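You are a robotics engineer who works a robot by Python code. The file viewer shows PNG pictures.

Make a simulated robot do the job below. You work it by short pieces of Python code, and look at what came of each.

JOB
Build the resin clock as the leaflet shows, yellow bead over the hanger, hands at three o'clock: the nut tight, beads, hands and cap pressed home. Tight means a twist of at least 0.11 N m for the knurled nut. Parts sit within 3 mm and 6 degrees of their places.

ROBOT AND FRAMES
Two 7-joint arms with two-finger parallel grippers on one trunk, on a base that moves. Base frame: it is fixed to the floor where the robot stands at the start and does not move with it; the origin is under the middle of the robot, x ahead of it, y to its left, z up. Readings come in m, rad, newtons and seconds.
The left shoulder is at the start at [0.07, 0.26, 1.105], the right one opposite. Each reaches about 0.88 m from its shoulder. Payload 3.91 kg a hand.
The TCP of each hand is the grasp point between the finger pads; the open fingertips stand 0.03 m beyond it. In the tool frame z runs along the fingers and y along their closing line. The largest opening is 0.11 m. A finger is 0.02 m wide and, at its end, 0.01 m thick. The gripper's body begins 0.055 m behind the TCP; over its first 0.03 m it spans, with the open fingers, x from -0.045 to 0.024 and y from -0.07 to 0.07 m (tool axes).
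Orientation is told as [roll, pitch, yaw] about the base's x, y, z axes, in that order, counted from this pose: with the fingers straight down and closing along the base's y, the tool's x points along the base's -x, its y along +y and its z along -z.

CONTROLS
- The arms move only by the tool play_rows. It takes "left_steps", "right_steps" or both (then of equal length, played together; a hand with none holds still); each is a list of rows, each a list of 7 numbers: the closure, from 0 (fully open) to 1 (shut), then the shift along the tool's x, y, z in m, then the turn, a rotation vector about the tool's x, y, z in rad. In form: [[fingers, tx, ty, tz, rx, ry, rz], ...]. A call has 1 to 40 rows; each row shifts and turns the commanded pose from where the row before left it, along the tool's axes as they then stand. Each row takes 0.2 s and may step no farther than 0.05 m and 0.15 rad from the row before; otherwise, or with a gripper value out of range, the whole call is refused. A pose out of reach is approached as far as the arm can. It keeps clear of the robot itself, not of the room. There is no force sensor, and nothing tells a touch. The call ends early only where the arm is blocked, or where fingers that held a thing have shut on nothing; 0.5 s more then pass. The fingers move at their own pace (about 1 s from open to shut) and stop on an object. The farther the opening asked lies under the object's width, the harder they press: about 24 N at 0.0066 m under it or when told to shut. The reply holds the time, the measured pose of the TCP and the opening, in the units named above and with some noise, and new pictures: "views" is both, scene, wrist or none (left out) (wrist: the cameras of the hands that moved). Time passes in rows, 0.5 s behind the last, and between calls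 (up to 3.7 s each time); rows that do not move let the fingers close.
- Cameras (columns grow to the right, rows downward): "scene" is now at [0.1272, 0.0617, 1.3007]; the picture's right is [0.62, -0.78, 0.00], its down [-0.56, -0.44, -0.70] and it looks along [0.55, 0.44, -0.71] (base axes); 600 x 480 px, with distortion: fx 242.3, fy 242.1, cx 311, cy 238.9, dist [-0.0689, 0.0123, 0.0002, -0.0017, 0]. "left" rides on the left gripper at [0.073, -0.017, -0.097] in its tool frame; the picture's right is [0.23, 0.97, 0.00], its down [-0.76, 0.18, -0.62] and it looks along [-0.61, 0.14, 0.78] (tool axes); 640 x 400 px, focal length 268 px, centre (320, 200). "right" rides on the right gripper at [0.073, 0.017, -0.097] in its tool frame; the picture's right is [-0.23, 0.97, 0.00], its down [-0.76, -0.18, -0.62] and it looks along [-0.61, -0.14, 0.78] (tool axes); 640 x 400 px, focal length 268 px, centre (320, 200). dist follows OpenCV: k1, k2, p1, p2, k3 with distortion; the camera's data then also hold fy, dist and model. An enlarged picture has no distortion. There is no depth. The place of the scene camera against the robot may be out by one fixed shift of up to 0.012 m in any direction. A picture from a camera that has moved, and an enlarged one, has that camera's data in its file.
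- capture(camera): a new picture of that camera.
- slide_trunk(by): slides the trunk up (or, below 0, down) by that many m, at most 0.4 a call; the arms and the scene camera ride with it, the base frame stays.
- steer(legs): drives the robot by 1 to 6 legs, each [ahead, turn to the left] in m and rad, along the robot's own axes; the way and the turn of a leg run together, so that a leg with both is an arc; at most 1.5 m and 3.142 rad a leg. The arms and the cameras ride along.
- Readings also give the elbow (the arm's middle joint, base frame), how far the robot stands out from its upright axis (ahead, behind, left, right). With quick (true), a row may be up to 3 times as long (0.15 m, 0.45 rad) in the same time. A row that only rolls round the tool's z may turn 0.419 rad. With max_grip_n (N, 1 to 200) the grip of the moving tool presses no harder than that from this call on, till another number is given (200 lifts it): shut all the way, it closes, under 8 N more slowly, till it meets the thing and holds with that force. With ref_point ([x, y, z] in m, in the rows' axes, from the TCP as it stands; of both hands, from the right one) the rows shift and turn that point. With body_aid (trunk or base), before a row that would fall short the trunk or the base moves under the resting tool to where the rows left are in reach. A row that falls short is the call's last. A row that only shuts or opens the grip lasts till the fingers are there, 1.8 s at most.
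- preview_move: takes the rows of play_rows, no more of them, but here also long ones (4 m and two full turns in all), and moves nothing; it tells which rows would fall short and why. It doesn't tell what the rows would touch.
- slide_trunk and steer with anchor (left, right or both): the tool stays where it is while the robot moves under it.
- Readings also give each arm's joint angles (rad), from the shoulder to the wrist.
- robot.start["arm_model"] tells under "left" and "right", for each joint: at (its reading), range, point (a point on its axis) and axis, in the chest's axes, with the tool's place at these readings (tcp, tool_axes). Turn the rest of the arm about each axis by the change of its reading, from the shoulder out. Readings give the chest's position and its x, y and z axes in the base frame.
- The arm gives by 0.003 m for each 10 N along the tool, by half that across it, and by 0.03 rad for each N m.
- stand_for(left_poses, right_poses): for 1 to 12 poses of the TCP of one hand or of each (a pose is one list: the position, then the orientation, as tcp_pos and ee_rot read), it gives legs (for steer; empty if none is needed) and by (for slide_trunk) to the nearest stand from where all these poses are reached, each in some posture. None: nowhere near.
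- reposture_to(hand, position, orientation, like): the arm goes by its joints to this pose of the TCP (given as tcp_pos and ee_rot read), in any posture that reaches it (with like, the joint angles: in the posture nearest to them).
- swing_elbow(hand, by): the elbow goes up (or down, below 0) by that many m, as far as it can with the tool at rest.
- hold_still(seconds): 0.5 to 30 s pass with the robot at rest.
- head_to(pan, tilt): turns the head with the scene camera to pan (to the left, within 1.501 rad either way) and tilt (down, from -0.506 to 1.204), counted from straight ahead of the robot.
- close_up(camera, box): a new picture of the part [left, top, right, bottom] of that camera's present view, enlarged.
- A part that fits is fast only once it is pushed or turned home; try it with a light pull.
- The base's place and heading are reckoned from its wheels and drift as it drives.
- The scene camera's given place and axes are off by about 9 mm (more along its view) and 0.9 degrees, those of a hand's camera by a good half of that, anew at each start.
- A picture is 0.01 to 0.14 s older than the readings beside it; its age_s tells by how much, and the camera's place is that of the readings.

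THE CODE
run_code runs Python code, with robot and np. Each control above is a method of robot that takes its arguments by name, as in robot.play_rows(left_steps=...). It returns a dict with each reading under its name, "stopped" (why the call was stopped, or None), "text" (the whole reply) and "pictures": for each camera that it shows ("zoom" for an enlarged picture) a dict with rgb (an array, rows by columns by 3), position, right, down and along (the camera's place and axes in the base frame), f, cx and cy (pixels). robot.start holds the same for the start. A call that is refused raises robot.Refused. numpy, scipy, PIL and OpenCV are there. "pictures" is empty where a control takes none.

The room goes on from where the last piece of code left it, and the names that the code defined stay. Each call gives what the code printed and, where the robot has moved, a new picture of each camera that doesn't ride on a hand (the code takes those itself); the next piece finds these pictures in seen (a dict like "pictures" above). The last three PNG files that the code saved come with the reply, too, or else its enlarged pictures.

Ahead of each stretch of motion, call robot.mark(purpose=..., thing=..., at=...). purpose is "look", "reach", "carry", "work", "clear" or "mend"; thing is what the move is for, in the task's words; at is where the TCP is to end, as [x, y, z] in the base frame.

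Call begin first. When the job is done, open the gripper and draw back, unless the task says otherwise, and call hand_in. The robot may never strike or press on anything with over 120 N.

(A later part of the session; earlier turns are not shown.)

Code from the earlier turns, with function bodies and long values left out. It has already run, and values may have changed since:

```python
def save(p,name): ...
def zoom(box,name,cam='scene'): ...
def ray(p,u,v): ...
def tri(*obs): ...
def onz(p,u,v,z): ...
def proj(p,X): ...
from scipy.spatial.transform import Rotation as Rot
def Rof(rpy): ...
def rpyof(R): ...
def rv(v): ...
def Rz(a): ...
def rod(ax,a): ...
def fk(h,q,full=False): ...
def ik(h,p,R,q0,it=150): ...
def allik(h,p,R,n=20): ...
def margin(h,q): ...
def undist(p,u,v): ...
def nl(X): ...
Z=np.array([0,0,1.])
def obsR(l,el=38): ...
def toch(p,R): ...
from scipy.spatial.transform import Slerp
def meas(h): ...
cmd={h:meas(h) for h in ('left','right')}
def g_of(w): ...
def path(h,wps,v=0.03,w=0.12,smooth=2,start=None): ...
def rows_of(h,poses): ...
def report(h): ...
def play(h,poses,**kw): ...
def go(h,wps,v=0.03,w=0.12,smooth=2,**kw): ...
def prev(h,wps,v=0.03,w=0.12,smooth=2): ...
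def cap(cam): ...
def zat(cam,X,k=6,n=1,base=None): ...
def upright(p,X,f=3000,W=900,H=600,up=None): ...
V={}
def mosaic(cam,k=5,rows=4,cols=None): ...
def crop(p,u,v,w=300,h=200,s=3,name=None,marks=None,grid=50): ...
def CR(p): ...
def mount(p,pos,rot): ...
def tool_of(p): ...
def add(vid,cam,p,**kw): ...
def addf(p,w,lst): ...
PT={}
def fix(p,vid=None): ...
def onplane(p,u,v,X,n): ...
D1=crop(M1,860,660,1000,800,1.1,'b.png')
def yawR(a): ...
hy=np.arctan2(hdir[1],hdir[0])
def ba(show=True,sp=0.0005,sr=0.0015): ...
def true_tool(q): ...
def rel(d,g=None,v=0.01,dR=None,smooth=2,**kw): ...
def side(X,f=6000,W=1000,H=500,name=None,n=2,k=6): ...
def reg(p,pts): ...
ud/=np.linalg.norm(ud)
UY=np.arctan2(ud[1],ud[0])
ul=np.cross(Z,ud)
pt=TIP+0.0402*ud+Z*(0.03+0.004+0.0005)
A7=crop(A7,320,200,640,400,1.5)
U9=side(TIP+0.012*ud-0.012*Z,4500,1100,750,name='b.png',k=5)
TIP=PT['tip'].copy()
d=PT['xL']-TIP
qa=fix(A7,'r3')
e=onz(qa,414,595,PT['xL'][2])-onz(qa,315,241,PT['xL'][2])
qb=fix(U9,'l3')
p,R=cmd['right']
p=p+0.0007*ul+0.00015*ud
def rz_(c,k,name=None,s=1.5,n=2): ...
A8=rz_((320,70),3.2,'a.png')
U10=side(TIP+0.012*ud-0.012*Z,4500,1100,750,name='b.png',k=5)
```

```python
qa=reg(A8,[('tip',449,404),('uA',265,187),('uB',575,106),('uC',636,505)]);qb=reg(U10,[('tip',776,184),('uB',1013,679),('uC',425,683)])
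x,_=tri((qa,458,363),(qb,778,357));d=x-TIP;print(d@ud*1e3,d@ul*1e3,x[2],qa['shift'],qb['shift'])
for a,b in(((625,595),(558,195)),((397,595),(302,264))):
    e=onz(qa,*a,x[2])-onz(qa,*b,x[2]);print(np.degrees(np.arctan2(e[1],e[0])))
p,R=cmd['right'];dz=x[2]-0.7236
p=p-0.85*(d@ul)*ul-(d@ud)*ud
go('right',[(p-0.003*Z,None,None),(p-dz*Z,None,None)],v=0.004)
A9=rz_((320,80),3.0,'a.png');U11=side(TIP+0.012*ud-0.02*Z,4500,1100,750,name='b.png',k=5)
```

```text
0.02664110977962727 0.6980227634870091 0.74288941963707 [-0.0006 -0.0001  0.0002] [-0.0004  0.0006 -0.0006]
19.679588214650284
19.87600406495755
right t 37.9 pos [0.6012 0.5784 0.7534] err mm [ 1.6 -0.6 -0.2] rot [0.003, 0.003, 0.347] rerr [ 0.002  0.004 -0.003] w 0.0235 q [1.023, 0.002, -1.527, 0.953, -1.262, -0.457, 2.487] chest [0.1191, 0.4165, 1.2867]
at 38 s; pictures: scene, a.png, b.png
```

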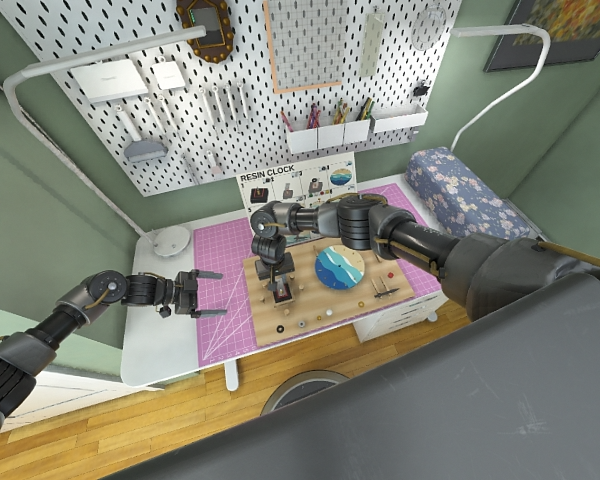

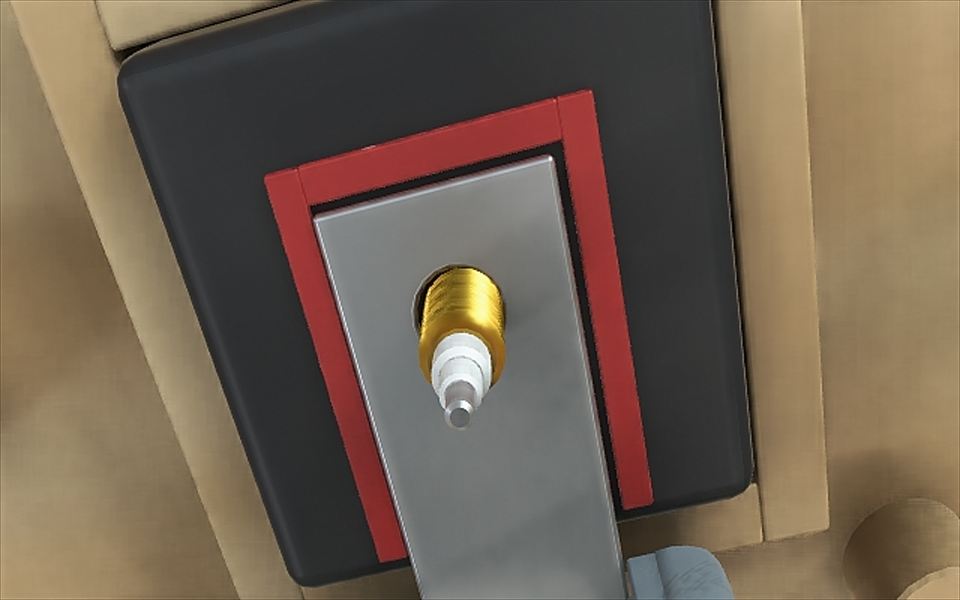

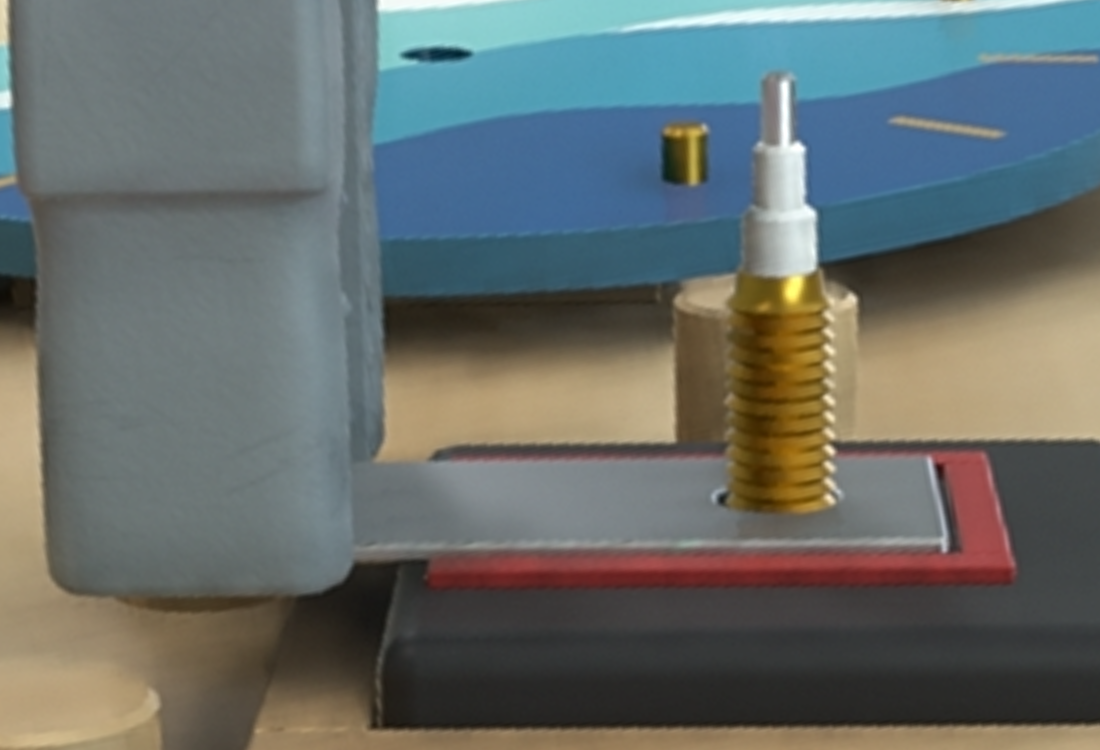

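```python
B3=crop(V['r0'][2],320,200,640,400,1.7,'a.png')
U12=side([0.458,0.52,0.708],4500,1100,600,name='b.png',k=5)
B4=crop(V['r0'][4],320,200,640,400,1.7,'c.png')
```

```text
at 38 s; pictures: a.png, b.png, c.png
```

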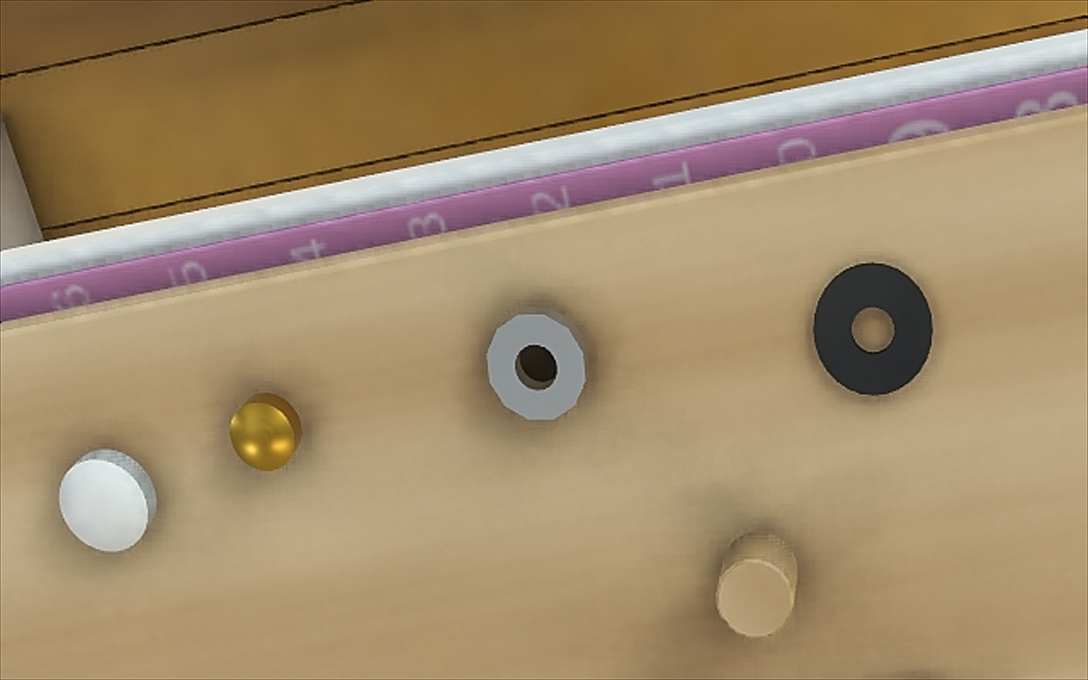

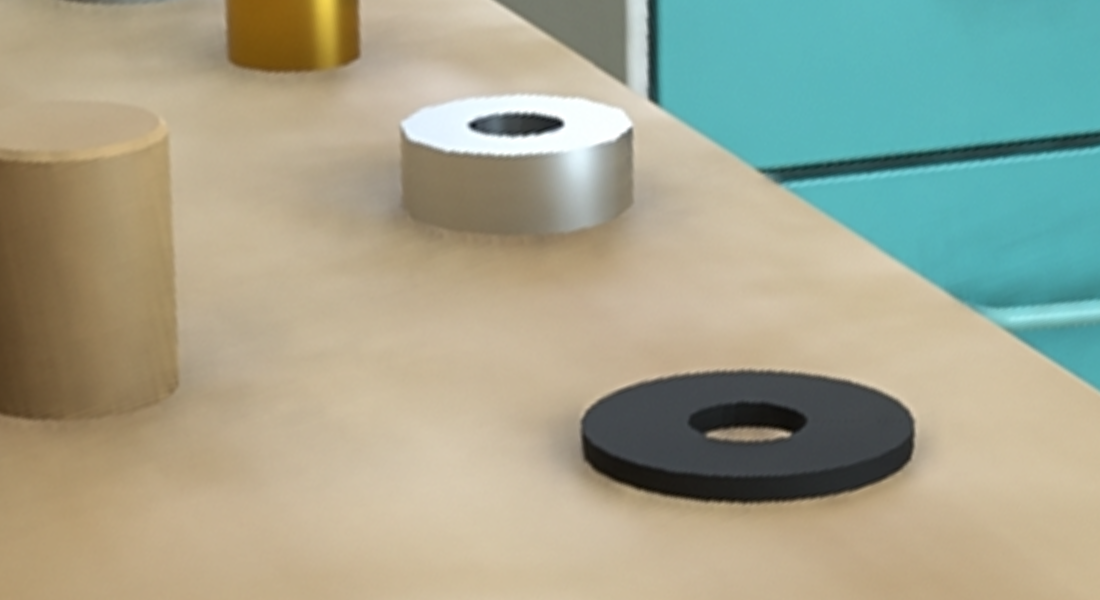

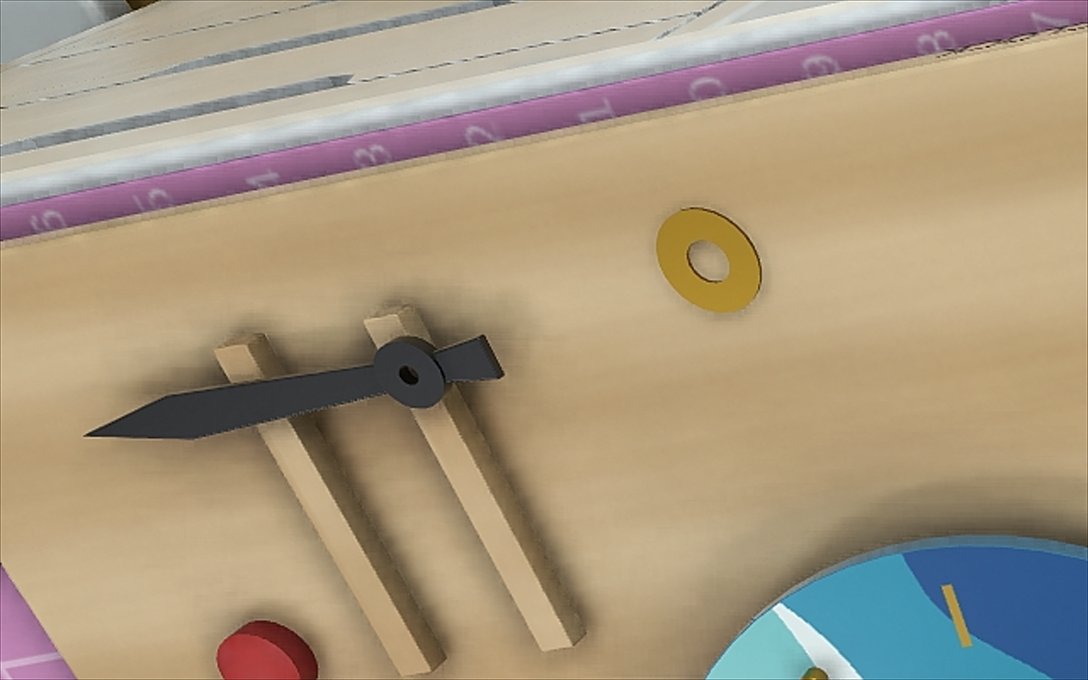

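```python
q0=fix(B3,'r0');ql=fix(U12,'l3')
RUB,e1=tri((q0,872.5,330),(ql,748,423));NUT,e2=tri((q0,536,367.5),(ql,517,125));print(RUB,e1,NUT,e2)
BZ=0.7038
CAP=onz(q0,262,435,BZ+0.008);WHITE=onz(q0,104,505,BZ+0.007);q0b=fix(B4,'r0');BRASS=onz(q0b,708,261,BZ+0.0012);print(CAP,WHITE,BRASS)
print('rub d,t',np.linalg.norm(ql['position']-RUB)/4500*np.array([333,119,25/0.95]),'nut',np.linalg.norm(ql['position']-NUT)/4500*np.array([233,95,79/0.96]))
p,R=cmd['right'];p=p+0.0003*ul-0.0002*Z
play('right',[(p,R,1.0),(p,R,g_of(0.032))])
robot.mark(purpose='reach',thing='rubber washer',at=[RUB[0],RUB[1],BZ+0.03])
pr_=np.r_[RUB[:2],BZ+0.045]
wp=[(p+0.012*Z,None,None,0.012),(p+0.052*Z,None,None,0.02),(np.r_[(pr_+0.02*ud)[:2],0.80],yawR(UY+0.15),None),(pr_,None,None,0.02)]
prev('right',wp)
go('right',wp,smooth=3)
A10=rz_((330,135),3.0,'a.png');U13=side(RUB+0.008*Z,4500,1100,600,name='b.png',k=5);U14=side(TIP+0.012*ud-0.02*Z,4500,1100,750,name='c.png',k=5)
```

```text
[0.4472 0.5587 0.7055] [0.0001, 0.0001] [0.4644 0.493  0.7106] [0.0, 0.0]
[0.4864 0.4391 0.7118] [0.5059 0.4069 0.7108] [0.5373 0.3021 0.705 ]
rub d,t [0.024  0.0086 0.0019] nut [0.02   0.0081 0.0071]
right t 38.8 pos [0.5996 0.58   0.7539] err mm [0.1 0.7 0.5] rot [0.001, 0.003, 0.347] rerr [-0.     0.003 -0.003] w 0.0321 q [1.023, -0.002, -1.529, 0.946, -1.258, -0.456, 2.484] chest [0.1191, 0.4164, 1.2867]  
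every row is in reach
right t 42.1 pos [0.4471 0.5595 0.7478] err mm [-0.1  0.8 -1. ] rot [0.002, -0.002, 0.496] rerr [ 0.003 -0.001  0.   ] w 0.0321 q [1.016, -0.024, -1.826, 1.473, -1.272, -0.531, 2.962] chest [0.1171, 0.4162, 1.2849]
at 42 s; pictures: scene, a.png, b.png, c.png
```

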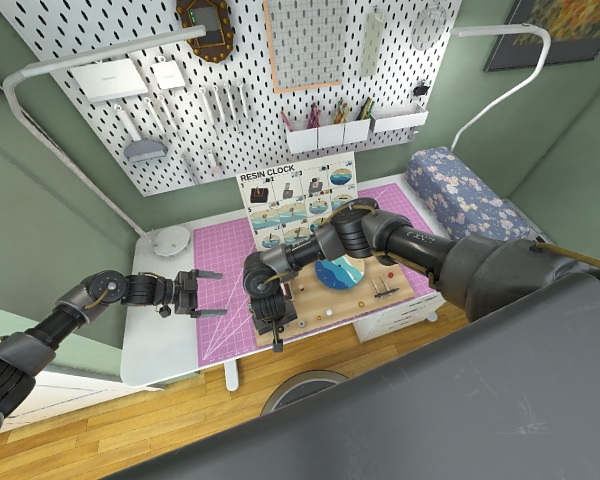

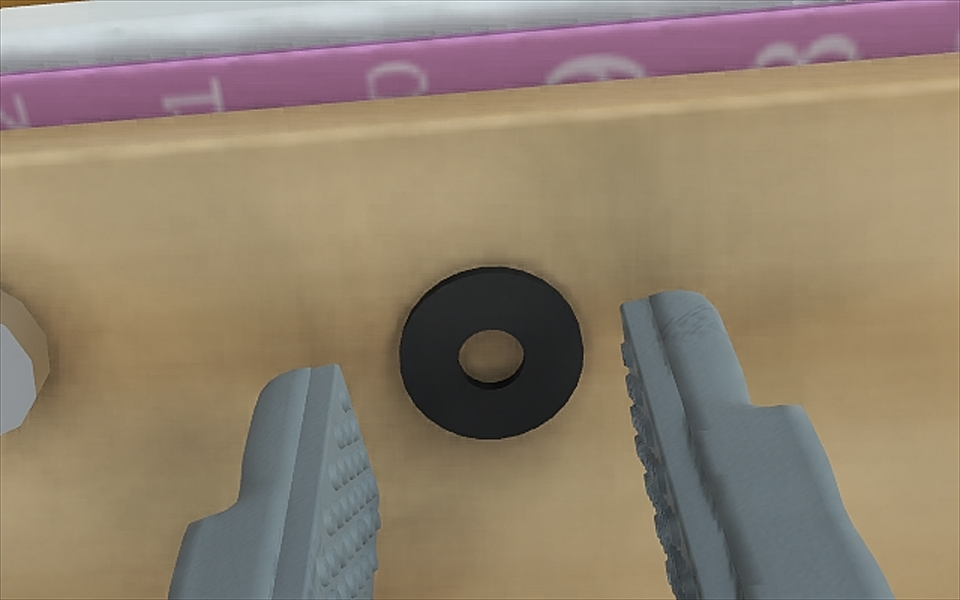

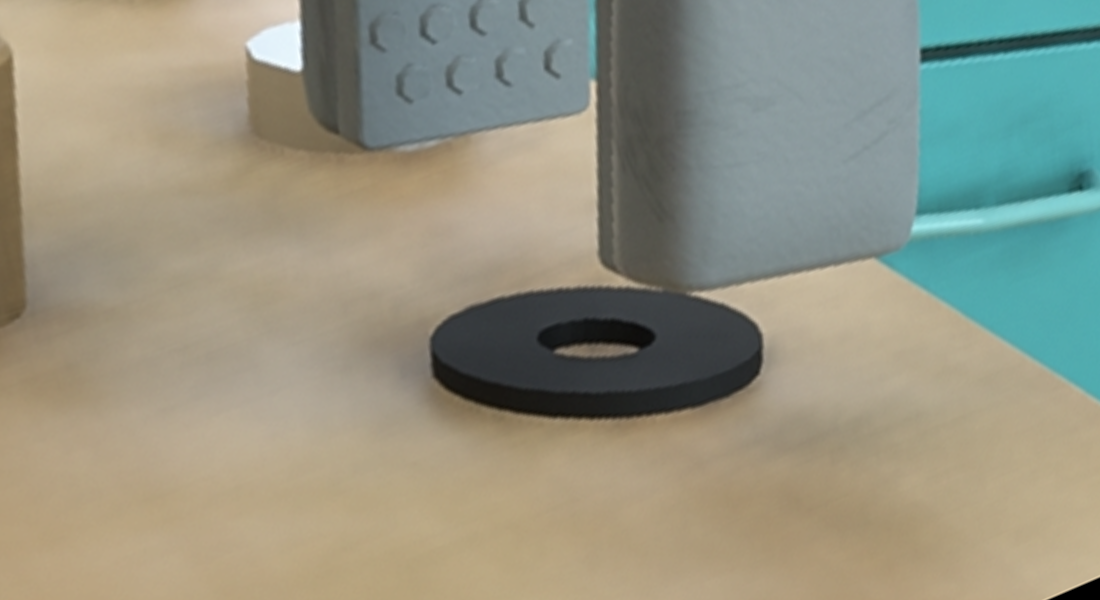

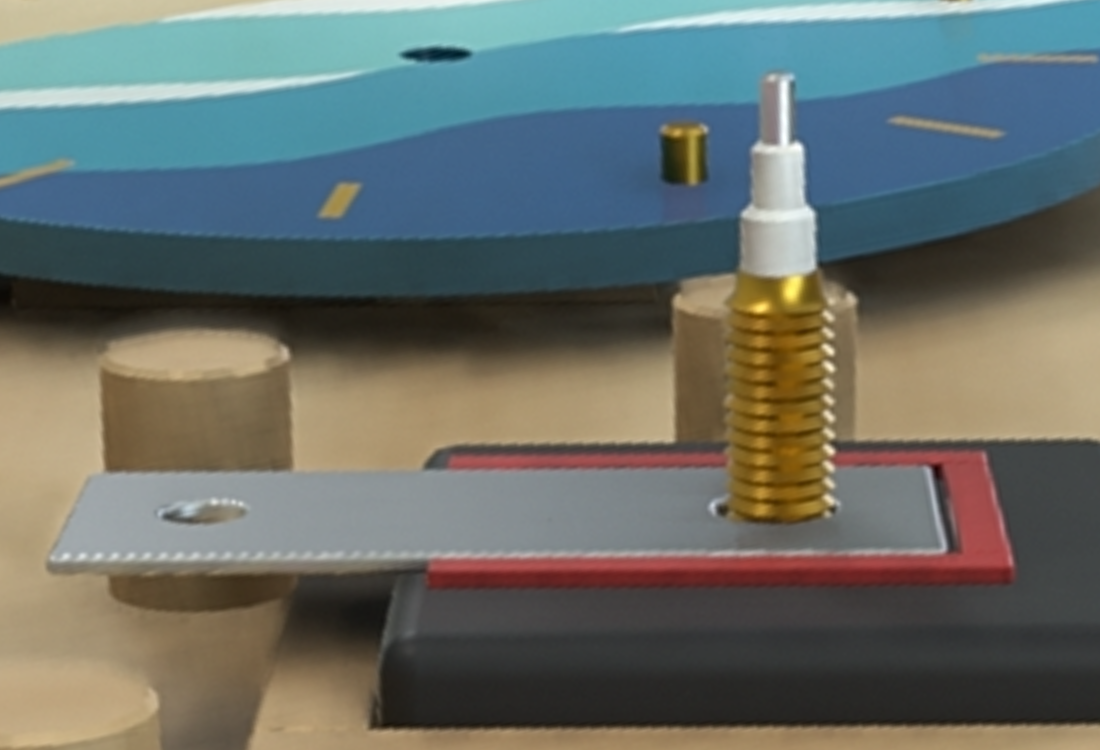

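```python
LP=fix(U9['src'],'l3')
def side(X,f=4500,W=1100,H=600,name=None,n=3,k=5):
    X=np.asarray(X,float);b=dict(LP);b.update(f=268.54,cx=320.,cy=200.)
    z=zat('left',X,k,n,base=b);z.update({k_:LP[k_] for k_ in('position','right','down','along')})
    u=upright(z,X,f,W,H);u['fixed']=True
    if name: save(u,name)
    return u
_fix=fix
def fix(p,vid=None): return dict(p) if p.get('fixed') else _fix(p,vid)
qa=reg(A10,[(RUB,491,356)]);qb=reg(U13,[(RUB,596,340)])
fa,e=tri((qa,338,363),(qb,591,110));pt_,Rt=true_tool(qa);print(fa,e,pt_,pt_+Rt@[0.00975,-0.0168,0.03])
c=fa-Rt@[0.00975,-0.0168,0];print('tips centre',c,(c-RUB)*1e3)
d=np.r_[RUB[:2]-c[:2],RUB[2]-0.0018-c[2]]
p,R=cmd['right']
ps=path('right',[(p+d,None,None)],0.006);ps.append((ps[-1][0],R,1.0))
play('right',ps,max_grip_n=10)
U15=side(RUB+0.005*Z,name='a.png')
```

```text
[0.4469 0.539  0.7174] [0.0003, 0.0003] [0.4471 0.5583 0.7483] [0.4466 0.539  0.7183]
tips centre [0.4475 0.5584 0.7174] [ 0.229  -0.2876 11.9196]
right t 44.2 pos [0.4457 0.5603 0.7352] err mm [-1.3  1.4  0.1] rot [0.0, 0.0, 0.496] rerr [0. 0. 0.] w 0.0219 q [0.995, -0.03, -1.836, 1.426, -1.239, -0.536, 2.918] chest [0.1172, 0.4162, 1.2849]
at 44 s; pictures: scene, a.png
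```

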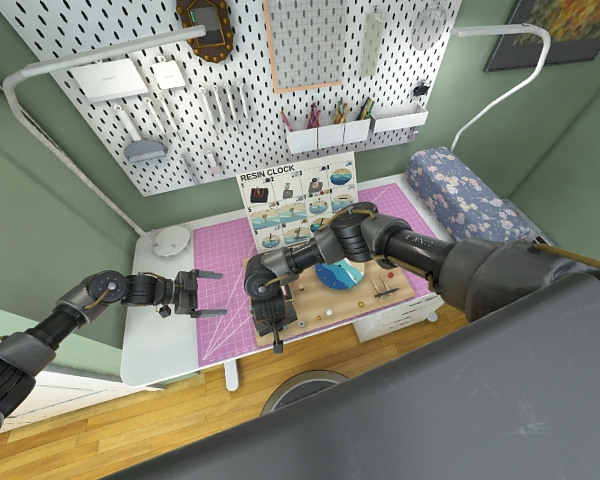

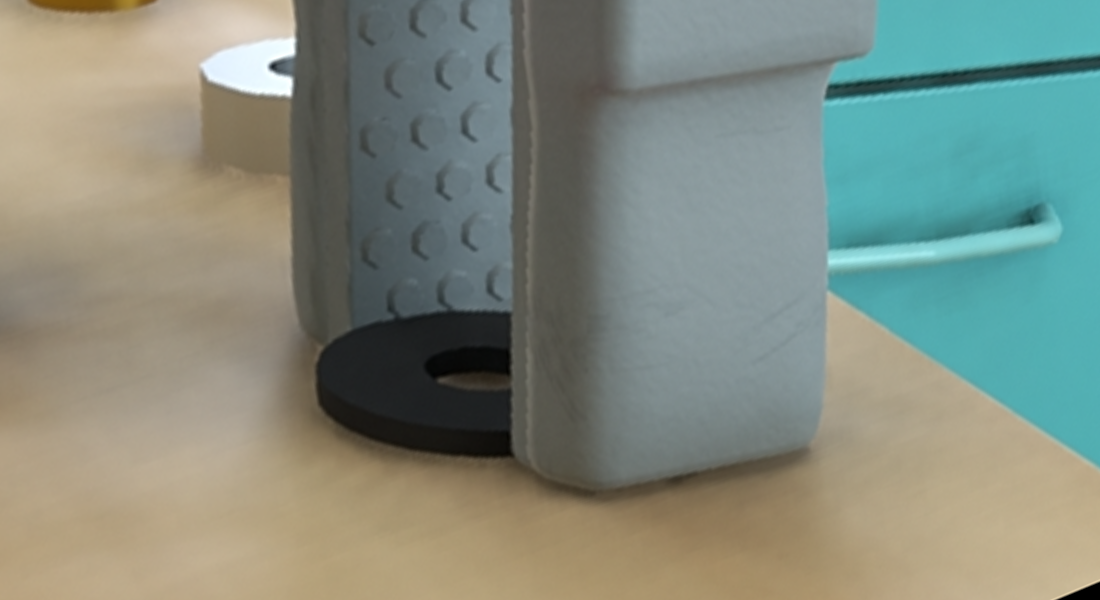

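```python
YW=UY+0.7
def carry_to(pt,Rt,ztop,v=0.025,lift=0.012):
    p,R=cmd['right'];pt=np.array(pt,float);d=pt-p;d[2]=0;L=np.linalg.norm(d);u=d/L
    sl=Slerp([0,1],Rot.from_matrix([R,Rt]))
    a=p+u*min(0.02,L/4);a[2]=ztop;b=pt-u*min(0.01,L/4);b[2]=ztop
    return [(p+lift*Z,None,None,lift/2),(a,sl(0.25).as_matrix(),None,v),(b,Rt,None,v),(pt,None,None,0.015)]
pt=TIP+Z*(0.03+0.004)
robot.mark(purpose='carry',thing='rubber washer',at=[TIP[0],TIP[1],0.754])
go('right',carry_to(pt,yawR(YW),0.80),smooth=3)
A11=rz_((335,135),3.0,'a.png');U16=side(TIP-0.01*Z,5000,900,750,name='b.png',k=6)
```

```text
right t 47.0 pos [0.5616 0.5647 0.7889] err mm [ 0.  -0.6 -0.4] rot [0.001, 0.001, 1.043] rerr [-0.     0.001 -0.003] w 0.0218 q [1.236, 0.031, -1.901, 1.342, -1.168, -0.251, 2.243] chest [0.1172, 0.4161, 1.2849]
at 47 s; pictures: scene, a.png, b.png
```

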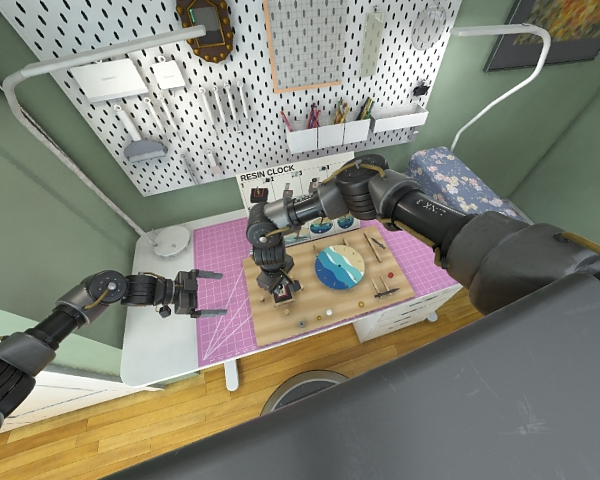

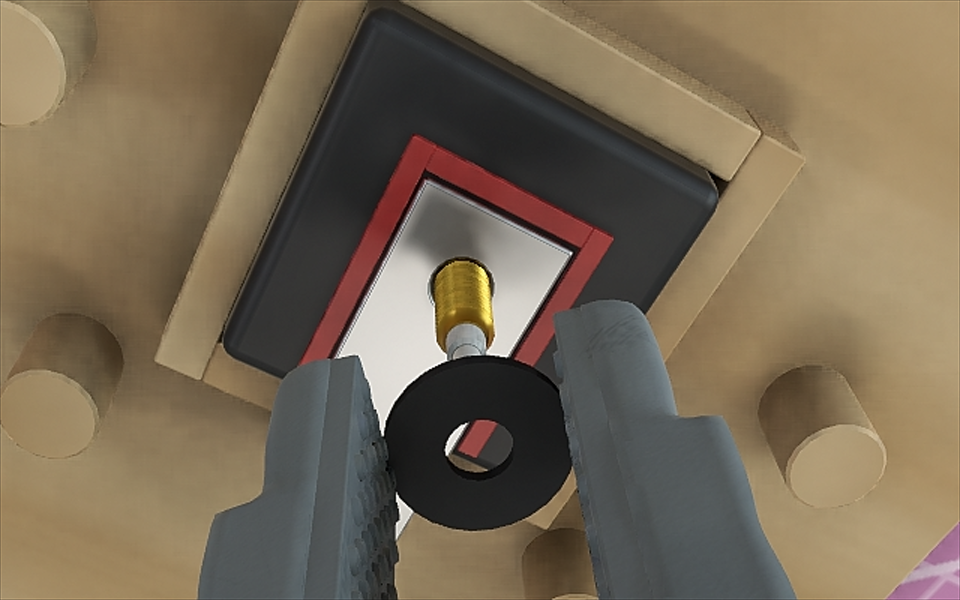

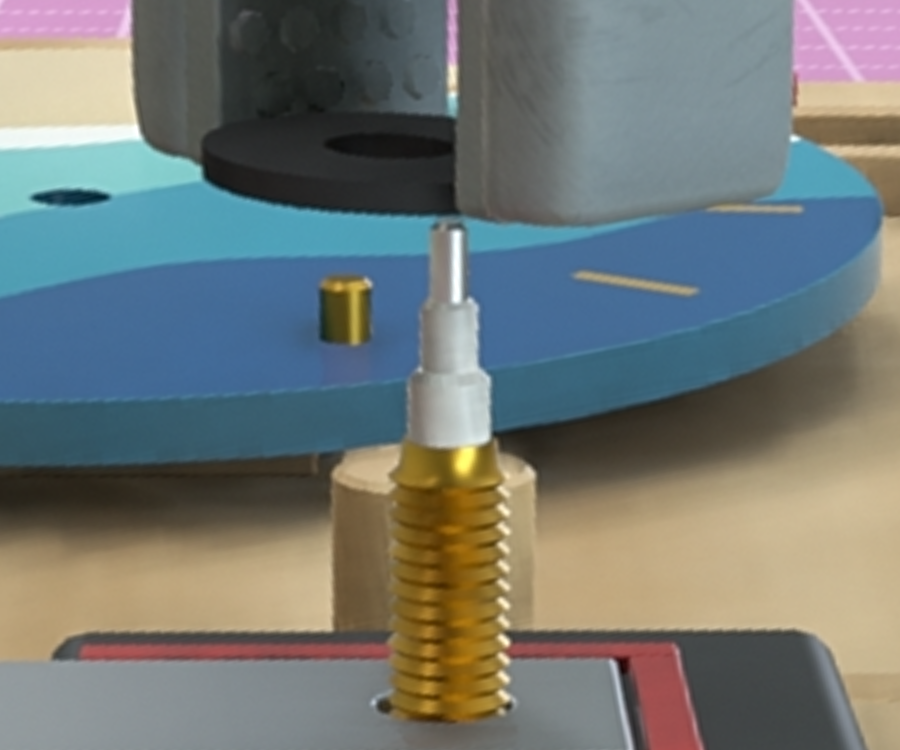

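```python
qa=reg(A11,[('uA',414,135),('uB',613,238),('uE',425,170),('uF',582,249)]);qb=reg(U16,[('tip',449,223),('uA',679,645)])
x,e=tri((qa,479,449),(qb,390,146));d=x-TIP;print(e,d@ud*1e3,d@ul*1e3,x[2],qa['shift'],qb['shift'])
pt_,Rt=true_tool(qa);print(pt_,Rt.T@(x-pt_))
print(proj(qa,np.r_[TIP[:2],0.7235]),proj(qa,np.r_[TIP[:2],0.7411]))
```

```text
[0.0001, 0.0001] 3.9334796947036272 3.233275415531264 0.7608282585503341 [-0.0008  0.0007  0.0005] [ 0.0003 -0.0008 -0.0002]
[0.5614 0.565  0.7893] [-0.0055 -0.      0.0285]
[462.0621 284.9899] [466.0064 339.853 ]
at 47 s; pictures: none, as the robot has not moved
```

```python
p,R=cmd['right'];p=p-np.r_[d[:2],0]
go('right',[(p-0.001*Z,None,None),(p-0.002*Z,None,None),(p-0.017*Z,None,None)],v=0.005)
A12=rz_((335,135),4.0,'a.png');U17=side(TIP-0.012*Z,5000,900,750,name='b.png',k=6)
```

```text
right t 48.8 pos [0.559  0.5619 0.7725] err mm [0.  0.9 0.2] rot [0.001, 0.002, 1.049] rerr [-0.001  0.002  0.003] w 0.0218 q [1.215, 0.03, -1.937, 1.323, -1.122, -0.255, 2.222] chest [0.1172, 0.4161, 1.2852]
at 49 s; pictures: scene, a.png, b.png
```

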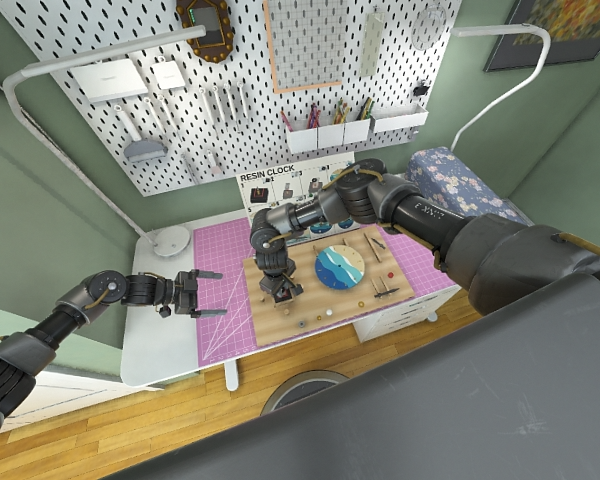

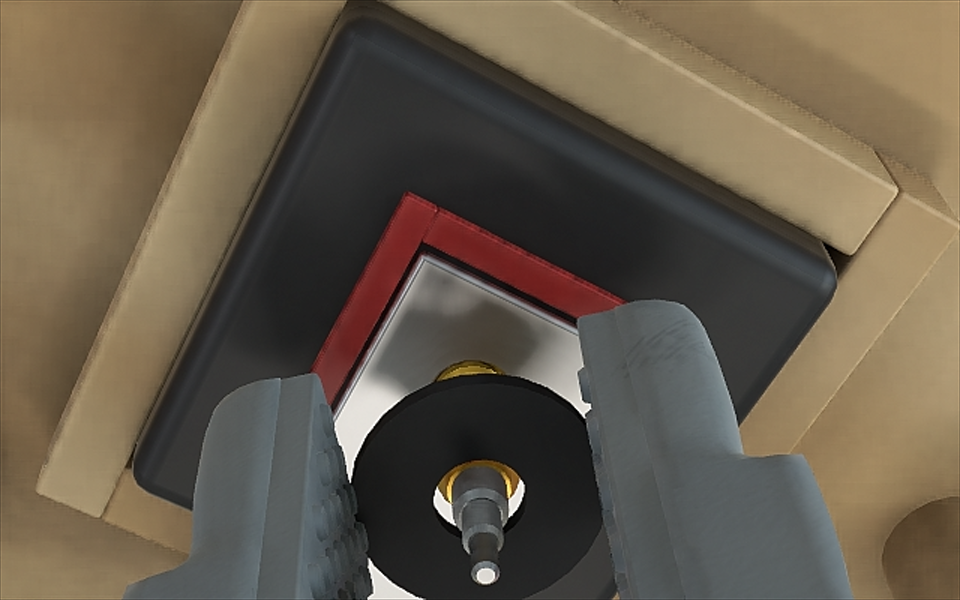

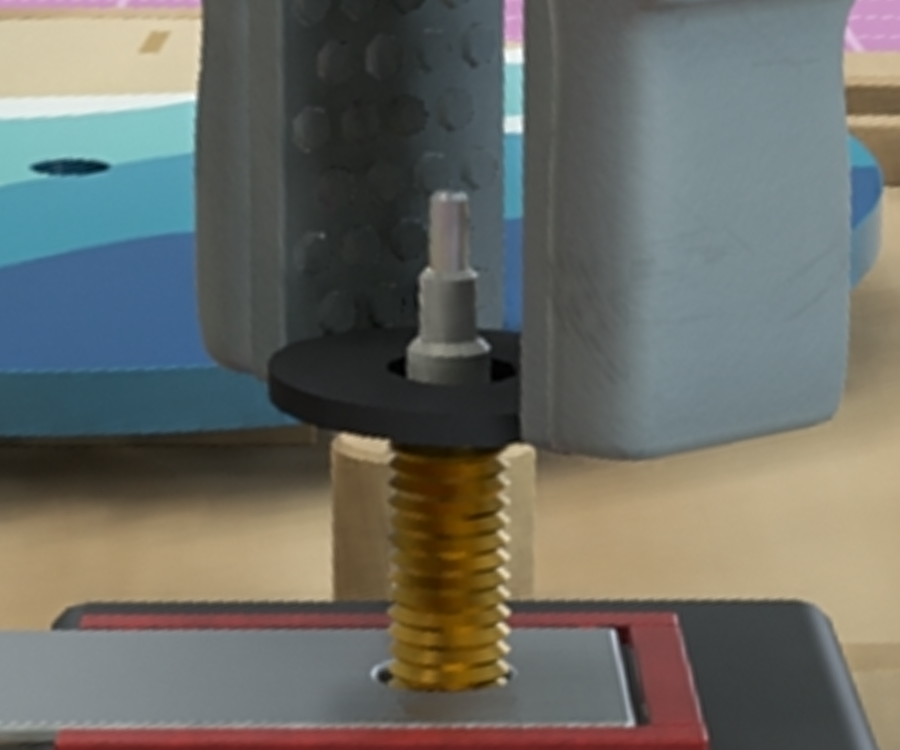

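```python
qa=reg(A12,[('uA',406,192),('tip',485,573),('uE',422,241)]);qb=reg(U17,[('tip',449,193),('uA',678,614)])
x,e=tri((qa,479,501),(qb,454,369));d=x-TIP;print(e,d@ud*1e3,d@ul*1e3,x[2])
p,R=cmd['right'];p=p-np.r_[d[:2],0]*0.9
go('right',[(p-0.002*Z,None,None),(p-(x[2]-0.7256)*Z,None,None)],v=0.004)
U18=side(TIP-0.018*Z,5000,900,750,name='b.png',k=6)
U19=side([0.655,0.40,0.718],2600,1100,500,name='c.png',k=5)
```

```text
[0.0001, 0.0001] -0.20265521318487315 -0.14174205989444577 0.7437340835926526
right t 50.5 pos [0.5593 0.5623 0.7537] err mm [ 0.2  1.2 -0.5] rot [0.001, 0.0, 1.049] rerr [0.    0.001 0.003] w 0.0218 q [1.182, 0.016, -1.951, 1.262, -1.089, -0.258, 2.18] chest [0.117, 0.4162, 1.2853]
at 50 s; pictures: scene, b.png, c.png
```

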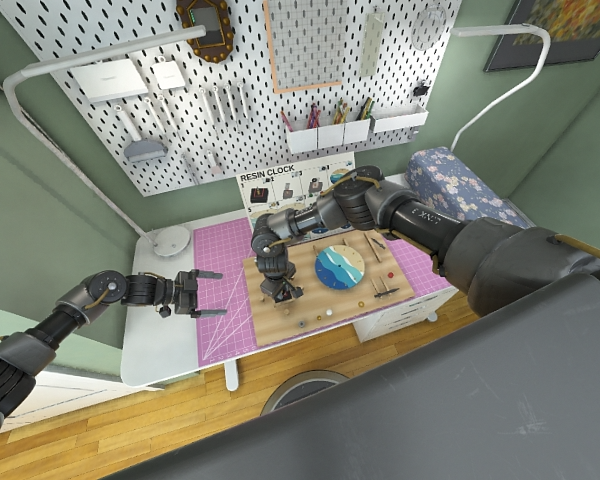

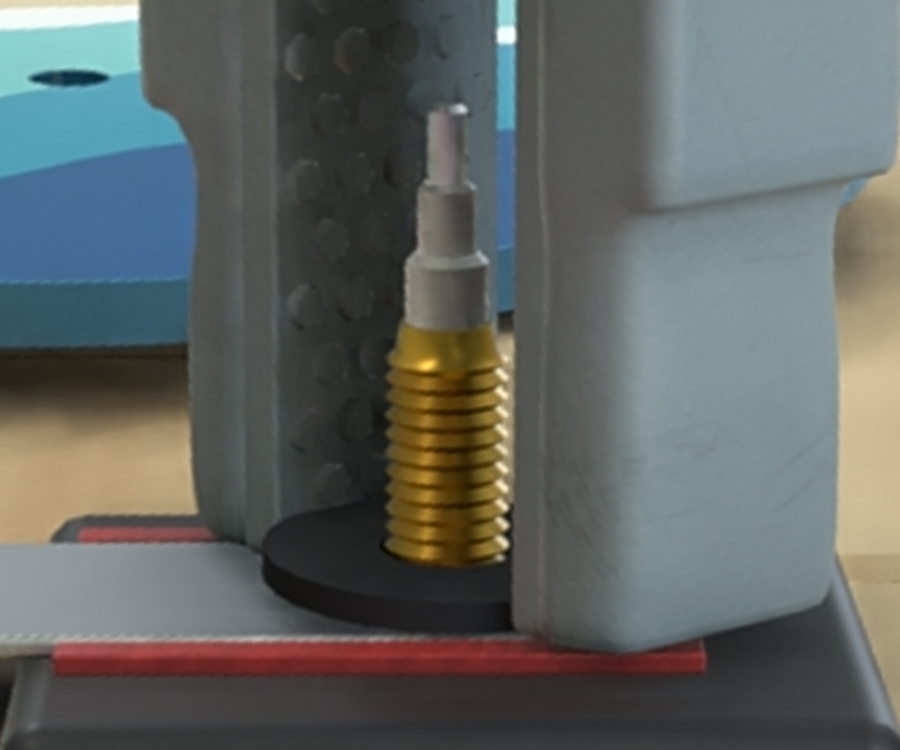

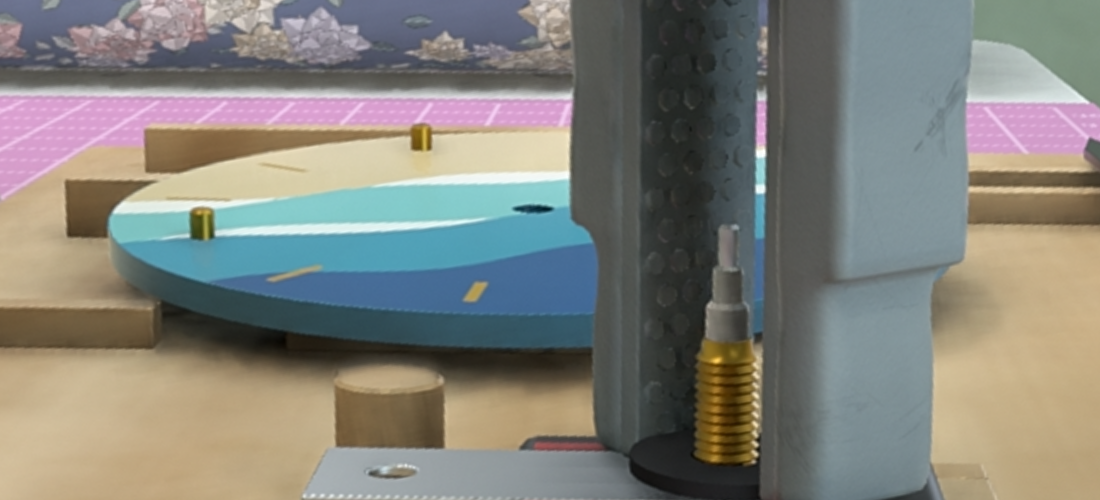

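```python
Pp=np.array([PT[k] for k in('t1','t2','t4','t5','t7','t8','dH')]);c=Pp.mean(0);dn=np.linalg.svd(Pp-c)[2][2];dn*=np.sign(dn[2]);print(dn,np.degrees(np.arccos(dn[2])),(Pp-c)@dn*1e3)
DC=PT['dH']-((PT['dH']-c)@dn)*dn
for k in('p3','p6','p9','p12'): v=PT[k]-DC;print(k,v@dn*1e3,np.linalg.norm(v-(v@dn)*dn)*1e3,np.degrees(np.arctan2(v[1],v[0])))
q1=fix(D1,'r1')
print([round(np.linalg.norm(onplane(q1,u,v,DC,dn)-DC)*1e3,1) for u,v in[(223,56),(65,147),(8,378),(1036,683),(1061,560),(600,85),(800,186),(950,313),(300,762),(557,532),(609,546)]])
print('pin d',np.linalg.norm(q1['position']-PT['p6'])/q1['f']*35, np.linalg.norm(LP['position']-PT['p6'])/5000*53,'thick',(np.linalg.norm(LP['position']-PT['t7'])-0.018)/5000*65/0.975)
e6=PT['p6']-PT['p12'];e6-=(e6@dn)*dn;e6/=np.linalg.norm(e6)
AL=np.radians(9)
def dial_grasp(C,n,e,hmid=-0.0011,rmid=0.0794):
    y=e*np.cos(AL)-n*np.sin(AL);z=-n*np.cos(AL)-e*np.sin(AL);R=np.column_stack([np.cross(y,z),y,z])
    return C+rmid*e+hmid*n-0.03*z,R
pg,Rg=dial_grasp(DC,dn,e6);print(pg,rpyof(Rg))
pp,Rp=dial_grasp(np.r_[TIP[:2],0.7315],Z,-ud);print(pp,rpyof(Rp))
p,R=cmd['right']
wp=[(p+0.012*Z,None,None,0.012),(p+0.048*Z,None,None,0.02),(np.r_[(pg+0.02*ul)[:2],0.80],Rg,None),(pg+0.016*dn,None,None,0.02)]
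prev('right',wp+[(pg,None,None),(pg+0.06*Z,None,None),(pp+0.045*Z,Rp,None),(pp,None,None)],v=0.045,w=0.145,smooth=1)
```

```text
[-0.0244  0.0507  0.9984] 3.2221671330960606 [ 0.3622 -0.2518  0.0466  0.1567 -0.0405  0.1179 -0.3912]
p3 5.616880916482331 71.0644607392799 -135.63553060431929
p6 5.938045487130007 71.44796811830012 134.74274328955377
p9 4.961397843984054 70.98213122683582 45.310295727934715
p12 4.548985835790088 70.59633795479763 -45.136609129467026
[np.float64(87.5), np.float64(87.8), np.float64(87.2), np.float64(87.5), np.float64(87.8), np.float64(86.0), np.float64(85.6), np.float64(86.8), np.float64(91.6), np.float64(4.4), np.float64(4.5)]
pin d 0.006445302471431038 0.005076191658115125 thick 0.006090945472681279
[0.6108 0.4331 0.7456] [-0.2102  0.0184  0.7812]
[0.4825 0.5368 0.76  ] [-0.1571  0.      1.9164]
every row is in reach
at 50 s; pictures: scene
```

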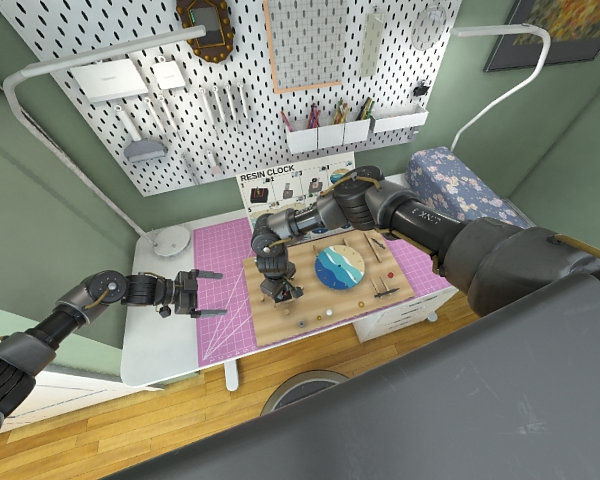

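```python
Pp=np.array([PT[k] for k in('p3','p6','p9','p12')]);dn2=np.linalg.svd(Pp-Pp.mean(0))[2][2];dn2*=np.sign(dn2[2]);dn=dn2*0.7+dn*0.3;dn/=np.linalg.norm(dn);DC=PT['dH'].copy()
e6=PT['p6']-PT['p12'];e6-=(e6@dn)*dn;e6/=np.linalg.norm(e6)
AL=np.radians(10);pg,Rg=dial_grasp(DC,dn,e6,-0.0012,0.0777)
p,R=cmd['right']
robot.mark(purpose='clear',thing='rubber washer',at=(p+0.045*Z).tolist())
play('right',[(p,R,g_of(0.030))])
robot.mark(purpose='reach',thing='dial',at=pg.tolist())
wp=[(p+0.012*Z,None,None,0.012),(p+0.048*Z,None,None,0.02),(np.r_[(pg+0.02*ul)[:2],0.80],Rg,g_of(0.027)),(pg+0.014*dn,None,None,0.02)]
go('right',wp,smooth=3)
A13=rz_((270,130),1.8,'a.png',1.7);U20=side(PT['p6']+0.015*ud+0.005*Z,4500,1100,700,name='b.png',k=6);U21=side(TIP-0.018*Z,4000,900,600,name='c.png',k=6)
```

```text
right t 51.1 pos [0.5592 0.5619 0.7537] err mm [ 0.1  0.8 -0.5] rot [-0.001, -0.001, 1.047] rerr [ 0.    -0.001  0.001] w 0.0299 q [1.182, 0.017, -1.951, 1.267, -1.087, -0.262, 2.18] chest [0.1168, 0.416, 1.2852]  
right t 53.9 pos [0.6126 0.433  0.7585] err mm [ 1.   0.1 -1.2] rot [-0.217, 0.025, 0.782] rerr [0.    0.005 0.001] w 0.0269 q [1.241, 0.211, -2.065, 1.477, -1.178, -0.384, 2.513] chest [0.1189, 0.4152, 1.2875]
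at 54 s; pictures: scene, a.png, b.png, c.png
```

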